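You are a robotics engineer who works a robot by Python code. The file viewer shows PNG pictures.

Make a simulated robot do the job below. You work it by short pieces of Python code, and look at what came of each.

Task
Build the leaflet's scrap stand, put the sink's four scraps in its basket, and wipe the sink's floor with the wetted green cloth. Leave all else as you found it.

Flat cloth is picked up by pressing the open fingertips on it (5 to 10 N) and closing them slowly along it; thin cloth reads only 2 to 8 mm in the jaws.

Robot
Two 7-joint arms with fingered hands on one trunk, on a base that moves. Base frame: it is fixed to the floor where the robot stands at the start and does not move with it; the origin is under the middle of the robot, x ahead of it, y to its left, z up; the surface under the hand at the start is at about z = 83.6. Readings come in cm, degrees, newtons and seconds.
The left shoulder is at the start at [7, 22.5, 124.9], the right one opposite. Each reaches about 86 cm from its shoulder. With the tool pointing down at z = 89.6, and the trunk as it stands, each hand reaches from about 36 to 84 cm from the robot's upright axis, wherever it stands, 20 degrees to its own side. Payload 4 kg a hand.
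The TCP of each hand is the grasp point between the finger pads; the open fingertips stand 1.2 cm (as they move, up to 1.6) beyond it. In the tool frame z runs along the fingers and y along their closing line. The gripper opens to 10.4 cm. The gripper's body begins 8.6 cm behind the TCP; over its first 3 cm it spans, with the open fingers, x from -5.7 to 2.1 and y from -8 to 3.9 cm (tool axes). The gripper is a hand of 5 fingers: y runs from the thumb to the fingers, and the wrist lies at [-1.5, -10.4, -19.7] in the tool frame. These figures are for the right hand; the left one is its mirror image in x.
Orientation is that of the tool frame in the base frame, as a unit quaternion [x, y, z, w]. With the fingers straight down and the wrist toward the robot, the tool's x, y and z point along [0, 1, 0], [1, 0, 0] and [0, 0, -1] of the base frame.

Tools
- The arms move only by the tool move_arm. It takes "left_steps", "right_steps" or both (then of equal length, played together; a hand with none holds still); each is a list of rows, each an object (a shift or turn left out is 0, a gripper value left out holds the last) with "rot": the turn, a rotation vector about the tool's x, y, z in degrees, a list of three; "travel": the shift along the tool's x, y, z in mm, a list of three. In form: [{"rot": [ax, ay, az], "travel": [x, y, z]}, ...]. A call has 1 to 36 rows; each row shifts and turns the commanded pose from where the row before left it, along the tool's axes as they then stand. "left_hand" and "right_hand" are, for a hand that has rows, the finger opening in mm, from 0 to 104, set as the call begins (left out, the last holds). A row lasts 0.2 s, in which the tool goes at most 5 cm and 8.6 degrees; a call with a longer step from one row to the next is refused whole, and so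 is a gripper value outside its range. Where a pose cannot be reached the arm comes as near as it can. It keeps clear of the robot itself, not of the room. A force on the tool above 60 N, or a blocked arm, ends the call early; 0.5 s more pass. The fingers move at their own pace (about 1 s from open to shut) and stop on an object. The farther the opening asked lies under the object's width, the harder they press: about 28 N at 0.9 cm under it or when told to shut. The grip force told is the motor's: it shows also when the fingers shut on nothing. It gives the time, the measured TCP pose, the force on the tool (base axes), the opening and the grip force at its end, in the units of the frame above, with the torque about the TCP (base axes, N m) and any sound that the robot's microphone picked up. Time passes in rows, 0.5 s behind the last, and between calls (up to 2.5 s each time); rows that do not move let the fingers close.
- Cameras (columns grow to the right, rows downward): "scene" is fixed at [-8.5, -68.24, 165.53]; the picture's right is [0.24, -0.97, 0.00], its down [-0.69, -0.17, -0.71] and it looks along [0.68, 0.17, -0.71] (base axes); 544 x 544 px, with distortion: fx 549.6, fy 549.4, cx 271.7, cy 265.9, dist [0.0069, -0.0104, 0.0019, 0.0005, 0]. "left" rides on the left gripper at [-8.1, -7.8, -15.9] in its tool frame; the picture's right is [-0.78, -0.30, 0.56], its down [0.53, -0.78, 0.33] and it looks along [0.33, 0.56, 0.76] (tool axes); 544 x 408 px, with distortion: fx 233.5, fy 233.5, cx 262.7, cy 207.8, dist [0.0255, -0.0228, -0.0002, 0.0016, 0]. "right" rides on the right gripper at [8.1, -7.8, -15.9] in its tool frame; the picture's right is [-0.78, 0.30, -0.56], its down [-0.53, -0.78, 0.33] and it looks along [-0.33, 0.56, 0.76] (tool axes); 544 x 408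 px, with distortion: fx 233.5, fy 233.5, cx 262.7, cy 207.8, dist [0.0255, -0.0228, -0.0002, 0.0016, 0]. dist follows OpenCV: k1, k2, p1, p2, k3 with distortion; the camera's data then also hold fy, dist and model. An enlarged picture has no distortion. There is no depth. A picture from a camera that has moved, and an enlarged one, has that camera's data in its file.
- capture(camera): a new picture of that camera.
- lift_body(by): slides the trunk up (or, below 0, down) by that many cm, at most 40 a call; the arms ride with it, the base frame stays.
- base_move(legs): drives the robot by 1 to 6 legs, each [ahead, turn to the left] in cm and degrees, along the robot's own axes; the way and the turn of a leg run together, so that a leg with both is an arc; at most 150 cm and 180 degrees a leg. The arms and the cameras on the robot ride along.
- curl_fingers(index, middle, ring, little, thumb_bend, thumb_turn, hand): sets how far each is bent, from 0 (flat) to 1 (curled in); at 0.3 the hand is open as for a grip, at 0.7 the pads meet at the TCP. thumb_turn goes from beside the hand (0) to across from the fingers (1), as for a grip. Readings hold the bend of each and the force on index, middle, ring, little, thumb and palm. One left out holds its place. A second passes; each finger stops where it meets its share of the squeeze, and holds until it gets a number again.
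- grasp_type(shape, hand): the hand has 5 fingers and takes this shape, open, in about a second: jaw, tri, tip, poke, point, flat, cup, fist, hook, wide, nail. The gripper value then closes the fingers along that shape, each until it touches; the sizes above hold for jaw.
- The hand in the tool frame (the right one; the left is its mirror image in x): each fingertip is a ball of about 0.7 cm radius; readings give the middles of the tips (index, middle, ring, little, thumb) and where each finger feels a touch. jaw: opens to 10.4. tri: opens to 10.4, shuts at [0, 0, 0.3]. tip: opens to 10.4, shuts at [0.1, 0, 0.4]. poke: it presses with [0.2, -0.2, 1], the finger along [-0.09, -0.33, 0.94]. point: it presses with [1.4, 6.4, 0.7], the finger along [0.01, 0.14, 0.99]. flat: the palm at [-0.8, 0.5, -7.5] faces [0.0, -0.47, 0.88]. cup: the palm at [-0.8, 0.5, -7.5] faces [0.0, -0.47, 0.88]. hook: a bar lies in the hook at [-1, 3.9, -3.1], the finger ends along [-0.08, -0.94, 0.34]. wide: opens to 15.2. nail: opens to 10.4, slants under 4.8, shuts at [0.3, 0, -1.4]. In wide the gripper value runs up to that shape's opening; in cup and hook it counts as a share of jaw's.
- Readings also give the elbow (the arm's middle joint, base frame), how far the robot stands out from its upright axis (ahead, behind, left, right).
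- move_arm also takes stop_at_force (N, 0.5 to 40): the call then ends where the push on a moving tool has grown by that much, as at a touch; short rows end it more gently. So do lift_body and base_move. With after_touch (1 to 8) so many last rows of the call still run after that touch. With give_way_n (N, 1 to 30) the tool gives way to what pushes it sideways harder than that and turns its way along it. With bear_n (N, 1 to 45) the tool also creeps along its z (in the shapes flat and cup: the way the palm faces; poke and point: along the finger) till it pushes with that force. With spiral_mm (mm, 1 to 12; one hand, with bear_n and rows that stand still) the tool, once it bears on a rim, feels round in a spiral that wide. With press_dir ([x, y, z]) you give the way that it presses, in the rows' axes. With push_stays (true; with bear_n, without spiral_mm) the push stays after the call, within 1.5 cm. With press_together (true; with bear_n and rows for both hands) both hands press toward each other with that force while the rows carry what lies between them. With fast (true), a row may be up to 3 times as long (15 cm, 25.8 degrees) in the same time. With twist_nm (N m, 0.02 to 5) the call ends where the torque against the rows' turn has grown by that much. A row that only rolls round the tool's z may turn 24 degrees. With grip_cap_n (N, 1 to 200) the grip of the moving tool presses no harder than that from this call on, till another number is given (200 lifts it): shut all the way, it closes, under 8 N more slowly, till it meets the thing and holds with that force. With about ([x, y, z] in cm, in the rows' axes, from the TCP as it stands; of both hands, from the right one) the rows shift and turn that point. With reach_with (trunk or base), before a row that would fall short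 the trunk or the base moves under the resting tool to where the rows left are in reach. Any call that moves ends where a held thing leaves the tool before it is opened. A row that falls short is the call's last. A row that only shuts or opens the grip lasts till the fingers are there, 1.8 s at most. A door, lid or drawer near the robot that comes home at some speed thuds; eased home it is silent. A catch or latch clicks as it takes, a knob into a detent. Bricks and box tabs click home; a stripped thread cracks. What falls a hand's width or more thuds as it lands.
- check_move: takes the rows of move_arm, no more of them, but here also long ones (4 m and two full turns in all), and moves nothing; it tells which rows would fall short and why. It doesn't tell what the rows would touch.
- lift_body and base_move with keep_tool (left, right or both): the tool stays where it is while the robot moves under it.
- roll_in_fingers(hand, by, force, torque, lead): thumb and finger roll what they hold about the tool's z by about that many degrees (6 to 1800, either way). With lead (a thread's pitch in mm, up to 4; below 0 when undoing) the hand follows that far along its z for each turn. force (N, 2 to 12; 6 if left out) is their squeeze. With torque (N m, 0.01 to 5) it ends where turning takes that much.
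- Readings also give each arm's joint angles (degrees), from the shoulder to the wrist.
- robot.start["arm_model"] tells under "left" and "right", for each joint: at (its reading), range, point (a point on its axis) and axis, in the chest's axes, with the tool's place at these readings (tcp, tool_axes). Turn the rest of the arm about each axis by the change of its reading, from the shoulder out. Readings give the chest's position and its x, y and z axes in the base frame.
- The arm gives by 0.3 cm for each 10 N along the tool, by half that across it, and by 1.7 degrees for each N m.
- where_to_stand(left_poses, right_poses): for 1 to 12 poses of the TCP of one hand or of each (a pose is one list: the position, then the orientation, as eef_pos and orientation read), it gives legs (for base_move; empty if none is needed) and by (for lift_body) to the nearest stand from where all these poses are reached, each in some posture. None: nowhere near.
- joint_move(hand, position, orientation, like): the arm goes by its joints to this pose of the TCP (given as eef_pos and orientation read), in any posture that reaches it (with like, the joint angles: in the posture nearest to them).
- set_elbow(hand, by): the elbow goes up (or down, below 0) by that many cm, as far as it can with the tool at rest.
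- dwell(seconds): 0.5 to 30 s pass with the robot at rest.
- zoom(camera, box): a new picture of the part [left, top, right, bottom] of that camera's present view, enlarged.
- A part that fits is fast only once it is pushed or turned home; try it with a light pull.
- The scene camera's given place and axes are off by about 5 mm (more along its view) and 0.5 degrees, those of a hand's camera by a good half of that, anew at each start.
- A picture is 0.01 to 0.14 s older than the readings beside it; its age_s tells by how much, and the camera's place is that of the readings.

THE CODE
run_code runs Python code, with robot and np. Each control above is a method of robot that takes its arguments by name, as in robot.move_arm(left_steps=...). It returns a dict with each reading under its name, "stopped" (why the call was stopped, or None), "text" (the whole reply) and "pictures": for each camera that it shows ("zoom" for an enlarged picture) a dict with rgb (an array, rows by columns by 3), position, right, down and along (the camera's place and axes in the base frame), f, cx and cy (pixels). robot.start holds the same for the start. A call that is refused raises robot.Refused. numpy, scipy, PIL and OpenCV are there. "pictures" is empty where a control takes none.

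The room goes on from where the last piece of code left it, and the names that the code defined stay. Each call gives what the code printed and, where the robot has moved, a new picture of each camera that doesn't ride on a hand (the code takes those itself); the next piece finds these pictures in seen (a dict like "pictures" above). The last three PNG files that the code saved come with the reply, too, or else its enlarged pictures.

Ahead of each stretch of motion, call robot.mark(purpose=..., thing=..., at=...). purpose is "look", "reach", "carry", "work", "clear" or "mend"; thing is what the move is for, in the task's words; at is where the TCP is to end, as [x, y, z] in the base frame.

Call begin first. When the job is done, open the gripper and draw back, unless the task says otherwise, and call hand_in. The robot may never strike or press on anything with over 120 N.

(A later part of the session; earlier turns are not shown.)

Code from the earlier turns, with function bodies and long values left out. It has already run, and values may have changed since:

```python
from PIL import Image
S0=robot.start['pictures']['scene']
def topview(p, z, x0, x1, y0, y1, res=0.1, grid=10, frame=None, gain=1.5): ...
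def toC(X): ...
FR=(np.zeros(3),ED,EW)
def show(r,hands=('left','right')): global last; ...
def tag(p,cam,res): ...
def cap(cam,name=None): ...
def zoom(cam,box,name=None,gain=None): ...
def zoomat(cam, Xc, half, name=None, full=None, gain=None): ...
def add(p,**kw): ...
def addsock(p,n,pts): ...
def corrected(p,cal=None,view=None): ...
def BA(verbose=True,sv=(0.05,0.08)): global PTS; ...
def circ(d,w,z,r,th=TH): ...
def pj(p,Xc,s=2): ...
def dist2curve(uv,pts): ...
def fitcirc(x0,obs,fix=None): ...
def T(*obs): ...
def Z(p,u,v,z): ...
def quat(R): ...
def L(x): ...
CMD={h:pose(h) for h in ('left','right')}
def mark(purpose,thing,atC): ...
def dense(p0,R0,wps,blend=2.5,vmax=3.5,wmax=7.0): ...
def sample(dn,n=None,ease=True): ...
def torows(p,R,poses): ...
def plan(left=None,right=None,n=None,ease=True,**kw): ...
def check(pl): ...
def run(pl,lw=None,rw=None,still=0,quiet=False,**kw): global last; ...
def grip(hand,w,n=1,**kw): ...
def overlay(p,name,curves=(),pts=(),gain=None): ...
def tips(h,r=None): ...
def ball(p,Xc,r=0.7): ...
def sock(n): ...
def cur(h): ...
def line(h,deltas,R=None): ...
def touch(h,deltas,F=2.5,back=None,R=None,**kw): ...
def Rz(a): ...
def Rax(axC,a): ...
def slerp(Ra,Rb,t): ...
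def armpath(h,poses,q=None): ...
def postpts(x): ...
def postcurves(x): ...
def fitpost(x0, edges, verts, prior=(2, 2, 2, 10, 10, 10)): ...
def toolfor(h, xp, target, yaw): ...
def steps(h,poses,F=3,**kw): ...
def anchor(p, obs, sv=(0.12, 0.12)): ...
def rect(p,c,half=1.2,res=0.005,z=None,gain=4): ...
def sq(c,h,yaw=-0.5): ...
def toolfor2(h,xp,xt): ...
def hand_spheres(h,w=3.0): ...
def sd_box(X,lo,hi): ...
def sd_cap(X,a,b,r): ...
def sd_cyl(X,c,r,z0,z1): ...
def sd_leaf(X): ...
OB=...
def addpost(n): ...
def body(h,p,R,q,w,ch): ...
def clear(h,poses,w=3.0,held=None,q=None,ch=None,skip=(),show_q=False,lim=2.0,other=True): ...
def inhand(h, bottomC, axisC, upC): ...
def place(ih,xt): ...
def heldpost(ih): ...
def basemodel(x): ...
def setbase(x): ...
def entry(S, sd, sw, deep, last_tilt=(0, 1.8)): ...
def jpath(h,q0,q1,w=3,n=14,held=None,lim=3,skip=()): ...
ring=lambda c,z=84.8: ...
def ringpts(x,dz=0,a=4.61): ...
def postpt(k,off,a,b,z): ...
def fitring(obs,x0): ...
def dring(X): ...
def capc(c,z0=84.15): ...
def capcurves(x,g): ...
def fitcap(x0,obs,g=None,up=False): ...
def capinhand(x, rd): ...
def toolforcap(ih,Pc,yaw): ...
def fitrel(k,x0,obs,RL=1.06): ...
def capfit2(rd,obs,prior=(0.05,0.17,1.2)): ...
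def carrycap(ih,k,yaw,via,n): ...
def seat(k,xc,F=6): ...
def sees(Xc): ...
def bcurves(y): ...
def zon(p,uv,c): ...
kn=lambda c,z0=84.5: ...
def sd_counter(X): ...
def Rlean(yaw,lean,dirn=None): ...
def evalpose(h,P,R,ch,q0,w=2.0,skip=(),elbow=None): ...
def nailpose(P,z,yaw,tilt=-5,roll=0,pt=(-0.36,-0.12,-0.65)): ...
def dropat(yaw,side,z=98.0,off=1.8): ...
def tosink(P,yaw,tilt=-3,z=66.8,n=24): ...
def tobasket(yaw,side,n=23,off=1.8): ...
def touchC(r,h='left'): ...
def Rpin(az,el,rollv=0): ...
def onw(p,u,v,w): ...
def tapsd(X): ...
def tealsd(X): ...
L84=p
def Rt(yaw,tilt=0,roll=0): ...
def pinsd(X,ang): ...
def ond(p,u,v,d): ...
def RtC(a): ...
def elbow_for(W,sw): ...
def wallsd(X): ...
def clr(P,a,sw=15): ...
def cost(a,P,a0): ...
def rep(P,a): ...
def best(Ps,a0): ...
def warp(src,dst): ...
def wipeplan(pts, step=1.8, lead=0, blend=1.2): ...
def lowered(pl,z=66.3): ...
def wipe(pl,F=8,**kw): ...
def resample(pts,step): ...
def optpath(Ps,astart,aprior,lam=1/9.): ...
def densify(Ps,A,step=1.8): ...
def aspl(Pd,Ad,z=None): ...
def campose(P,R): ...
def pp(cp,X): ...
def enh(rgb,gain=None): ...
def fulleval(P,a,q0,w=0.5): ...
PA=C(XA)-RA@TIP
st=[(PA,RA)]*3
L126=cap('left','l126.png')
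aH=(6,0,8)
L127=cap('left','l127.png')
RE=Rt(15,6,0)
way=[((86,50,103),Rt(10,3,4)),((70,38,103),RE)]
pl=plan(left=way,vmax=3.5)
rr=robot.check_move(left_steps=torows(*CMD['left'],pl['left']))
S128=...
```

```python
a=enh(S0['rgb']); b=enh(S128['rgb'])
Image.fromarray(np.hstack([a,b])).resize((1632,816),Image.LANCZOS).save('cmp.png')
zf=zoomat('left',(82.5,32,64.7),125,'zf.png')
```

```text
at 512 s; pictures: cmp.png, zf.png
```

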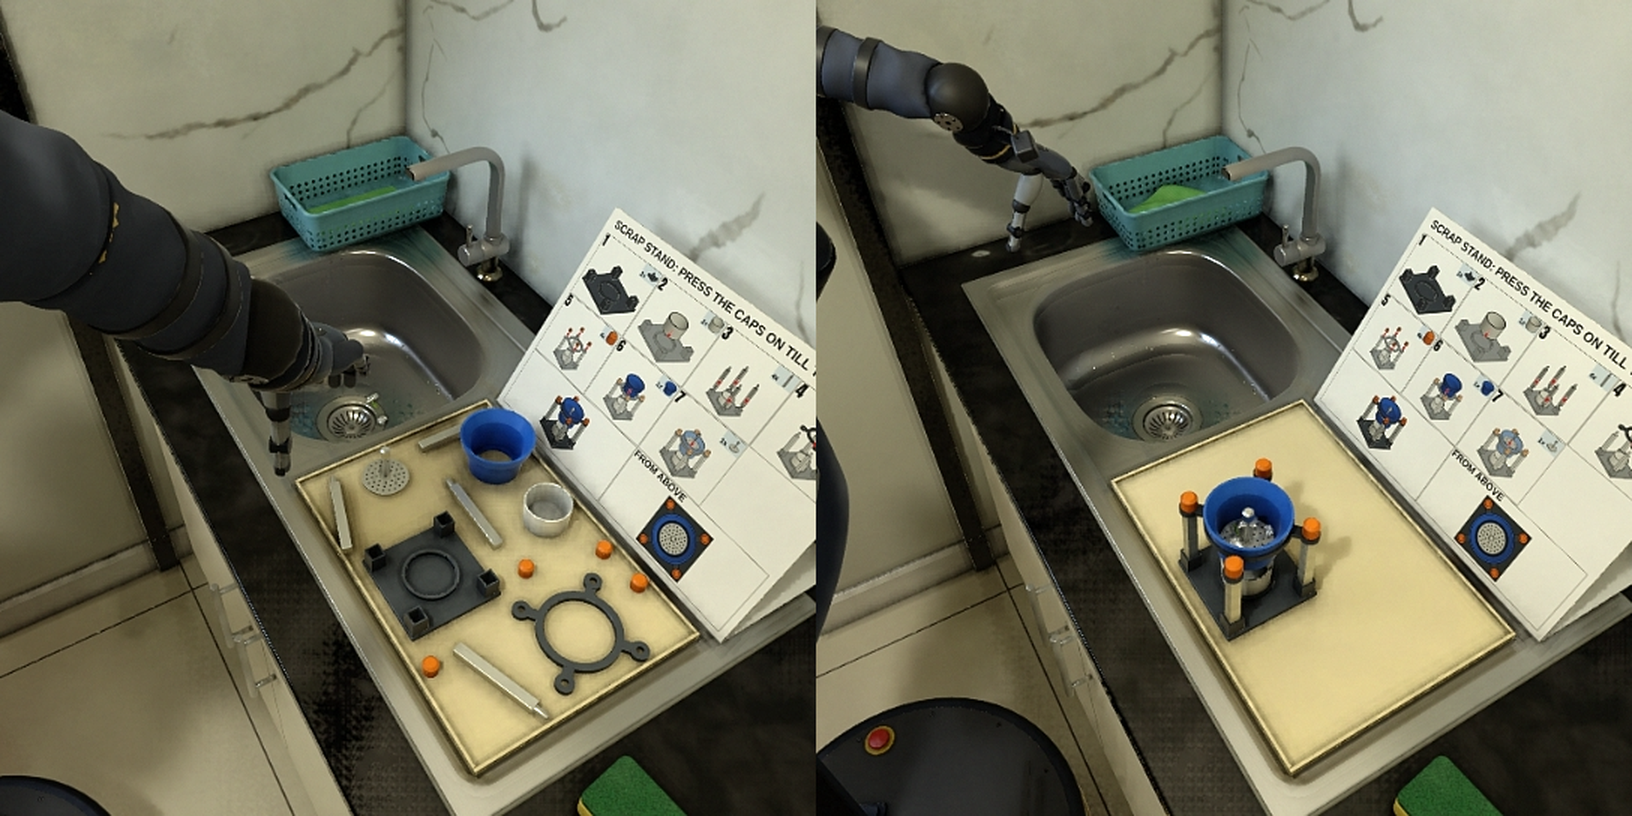

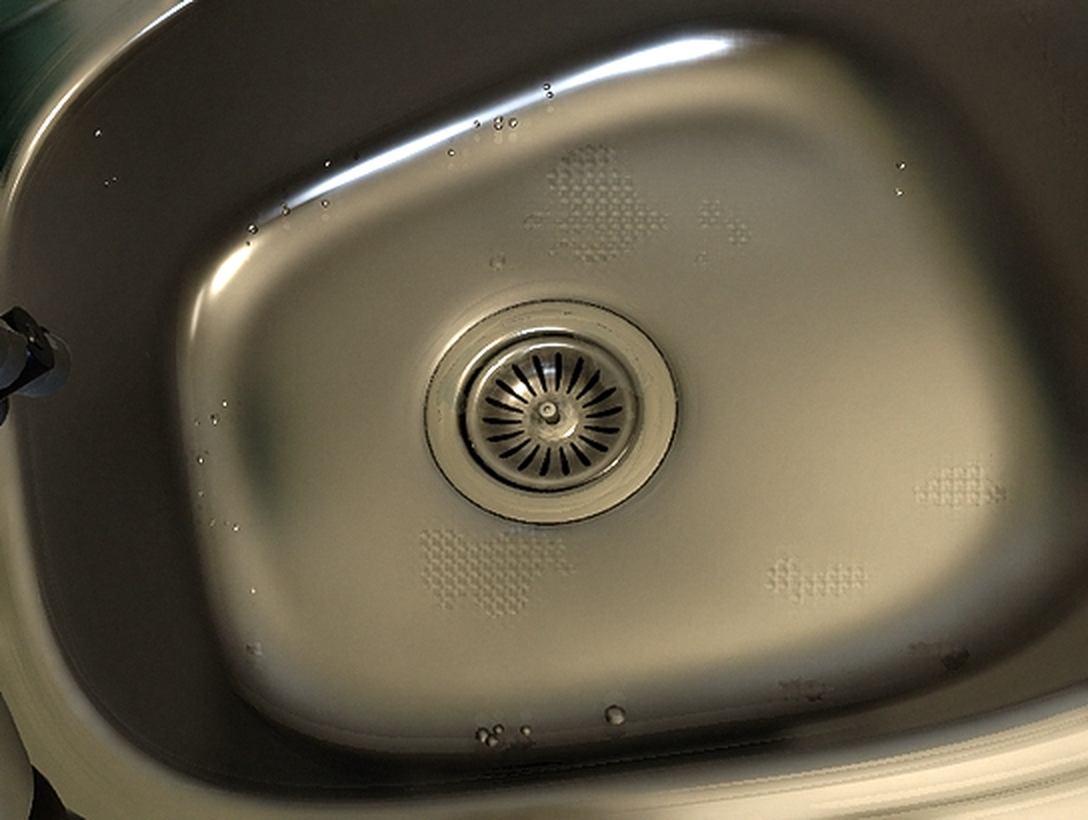

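Request:
hand_in()

```text
Handed in.
```

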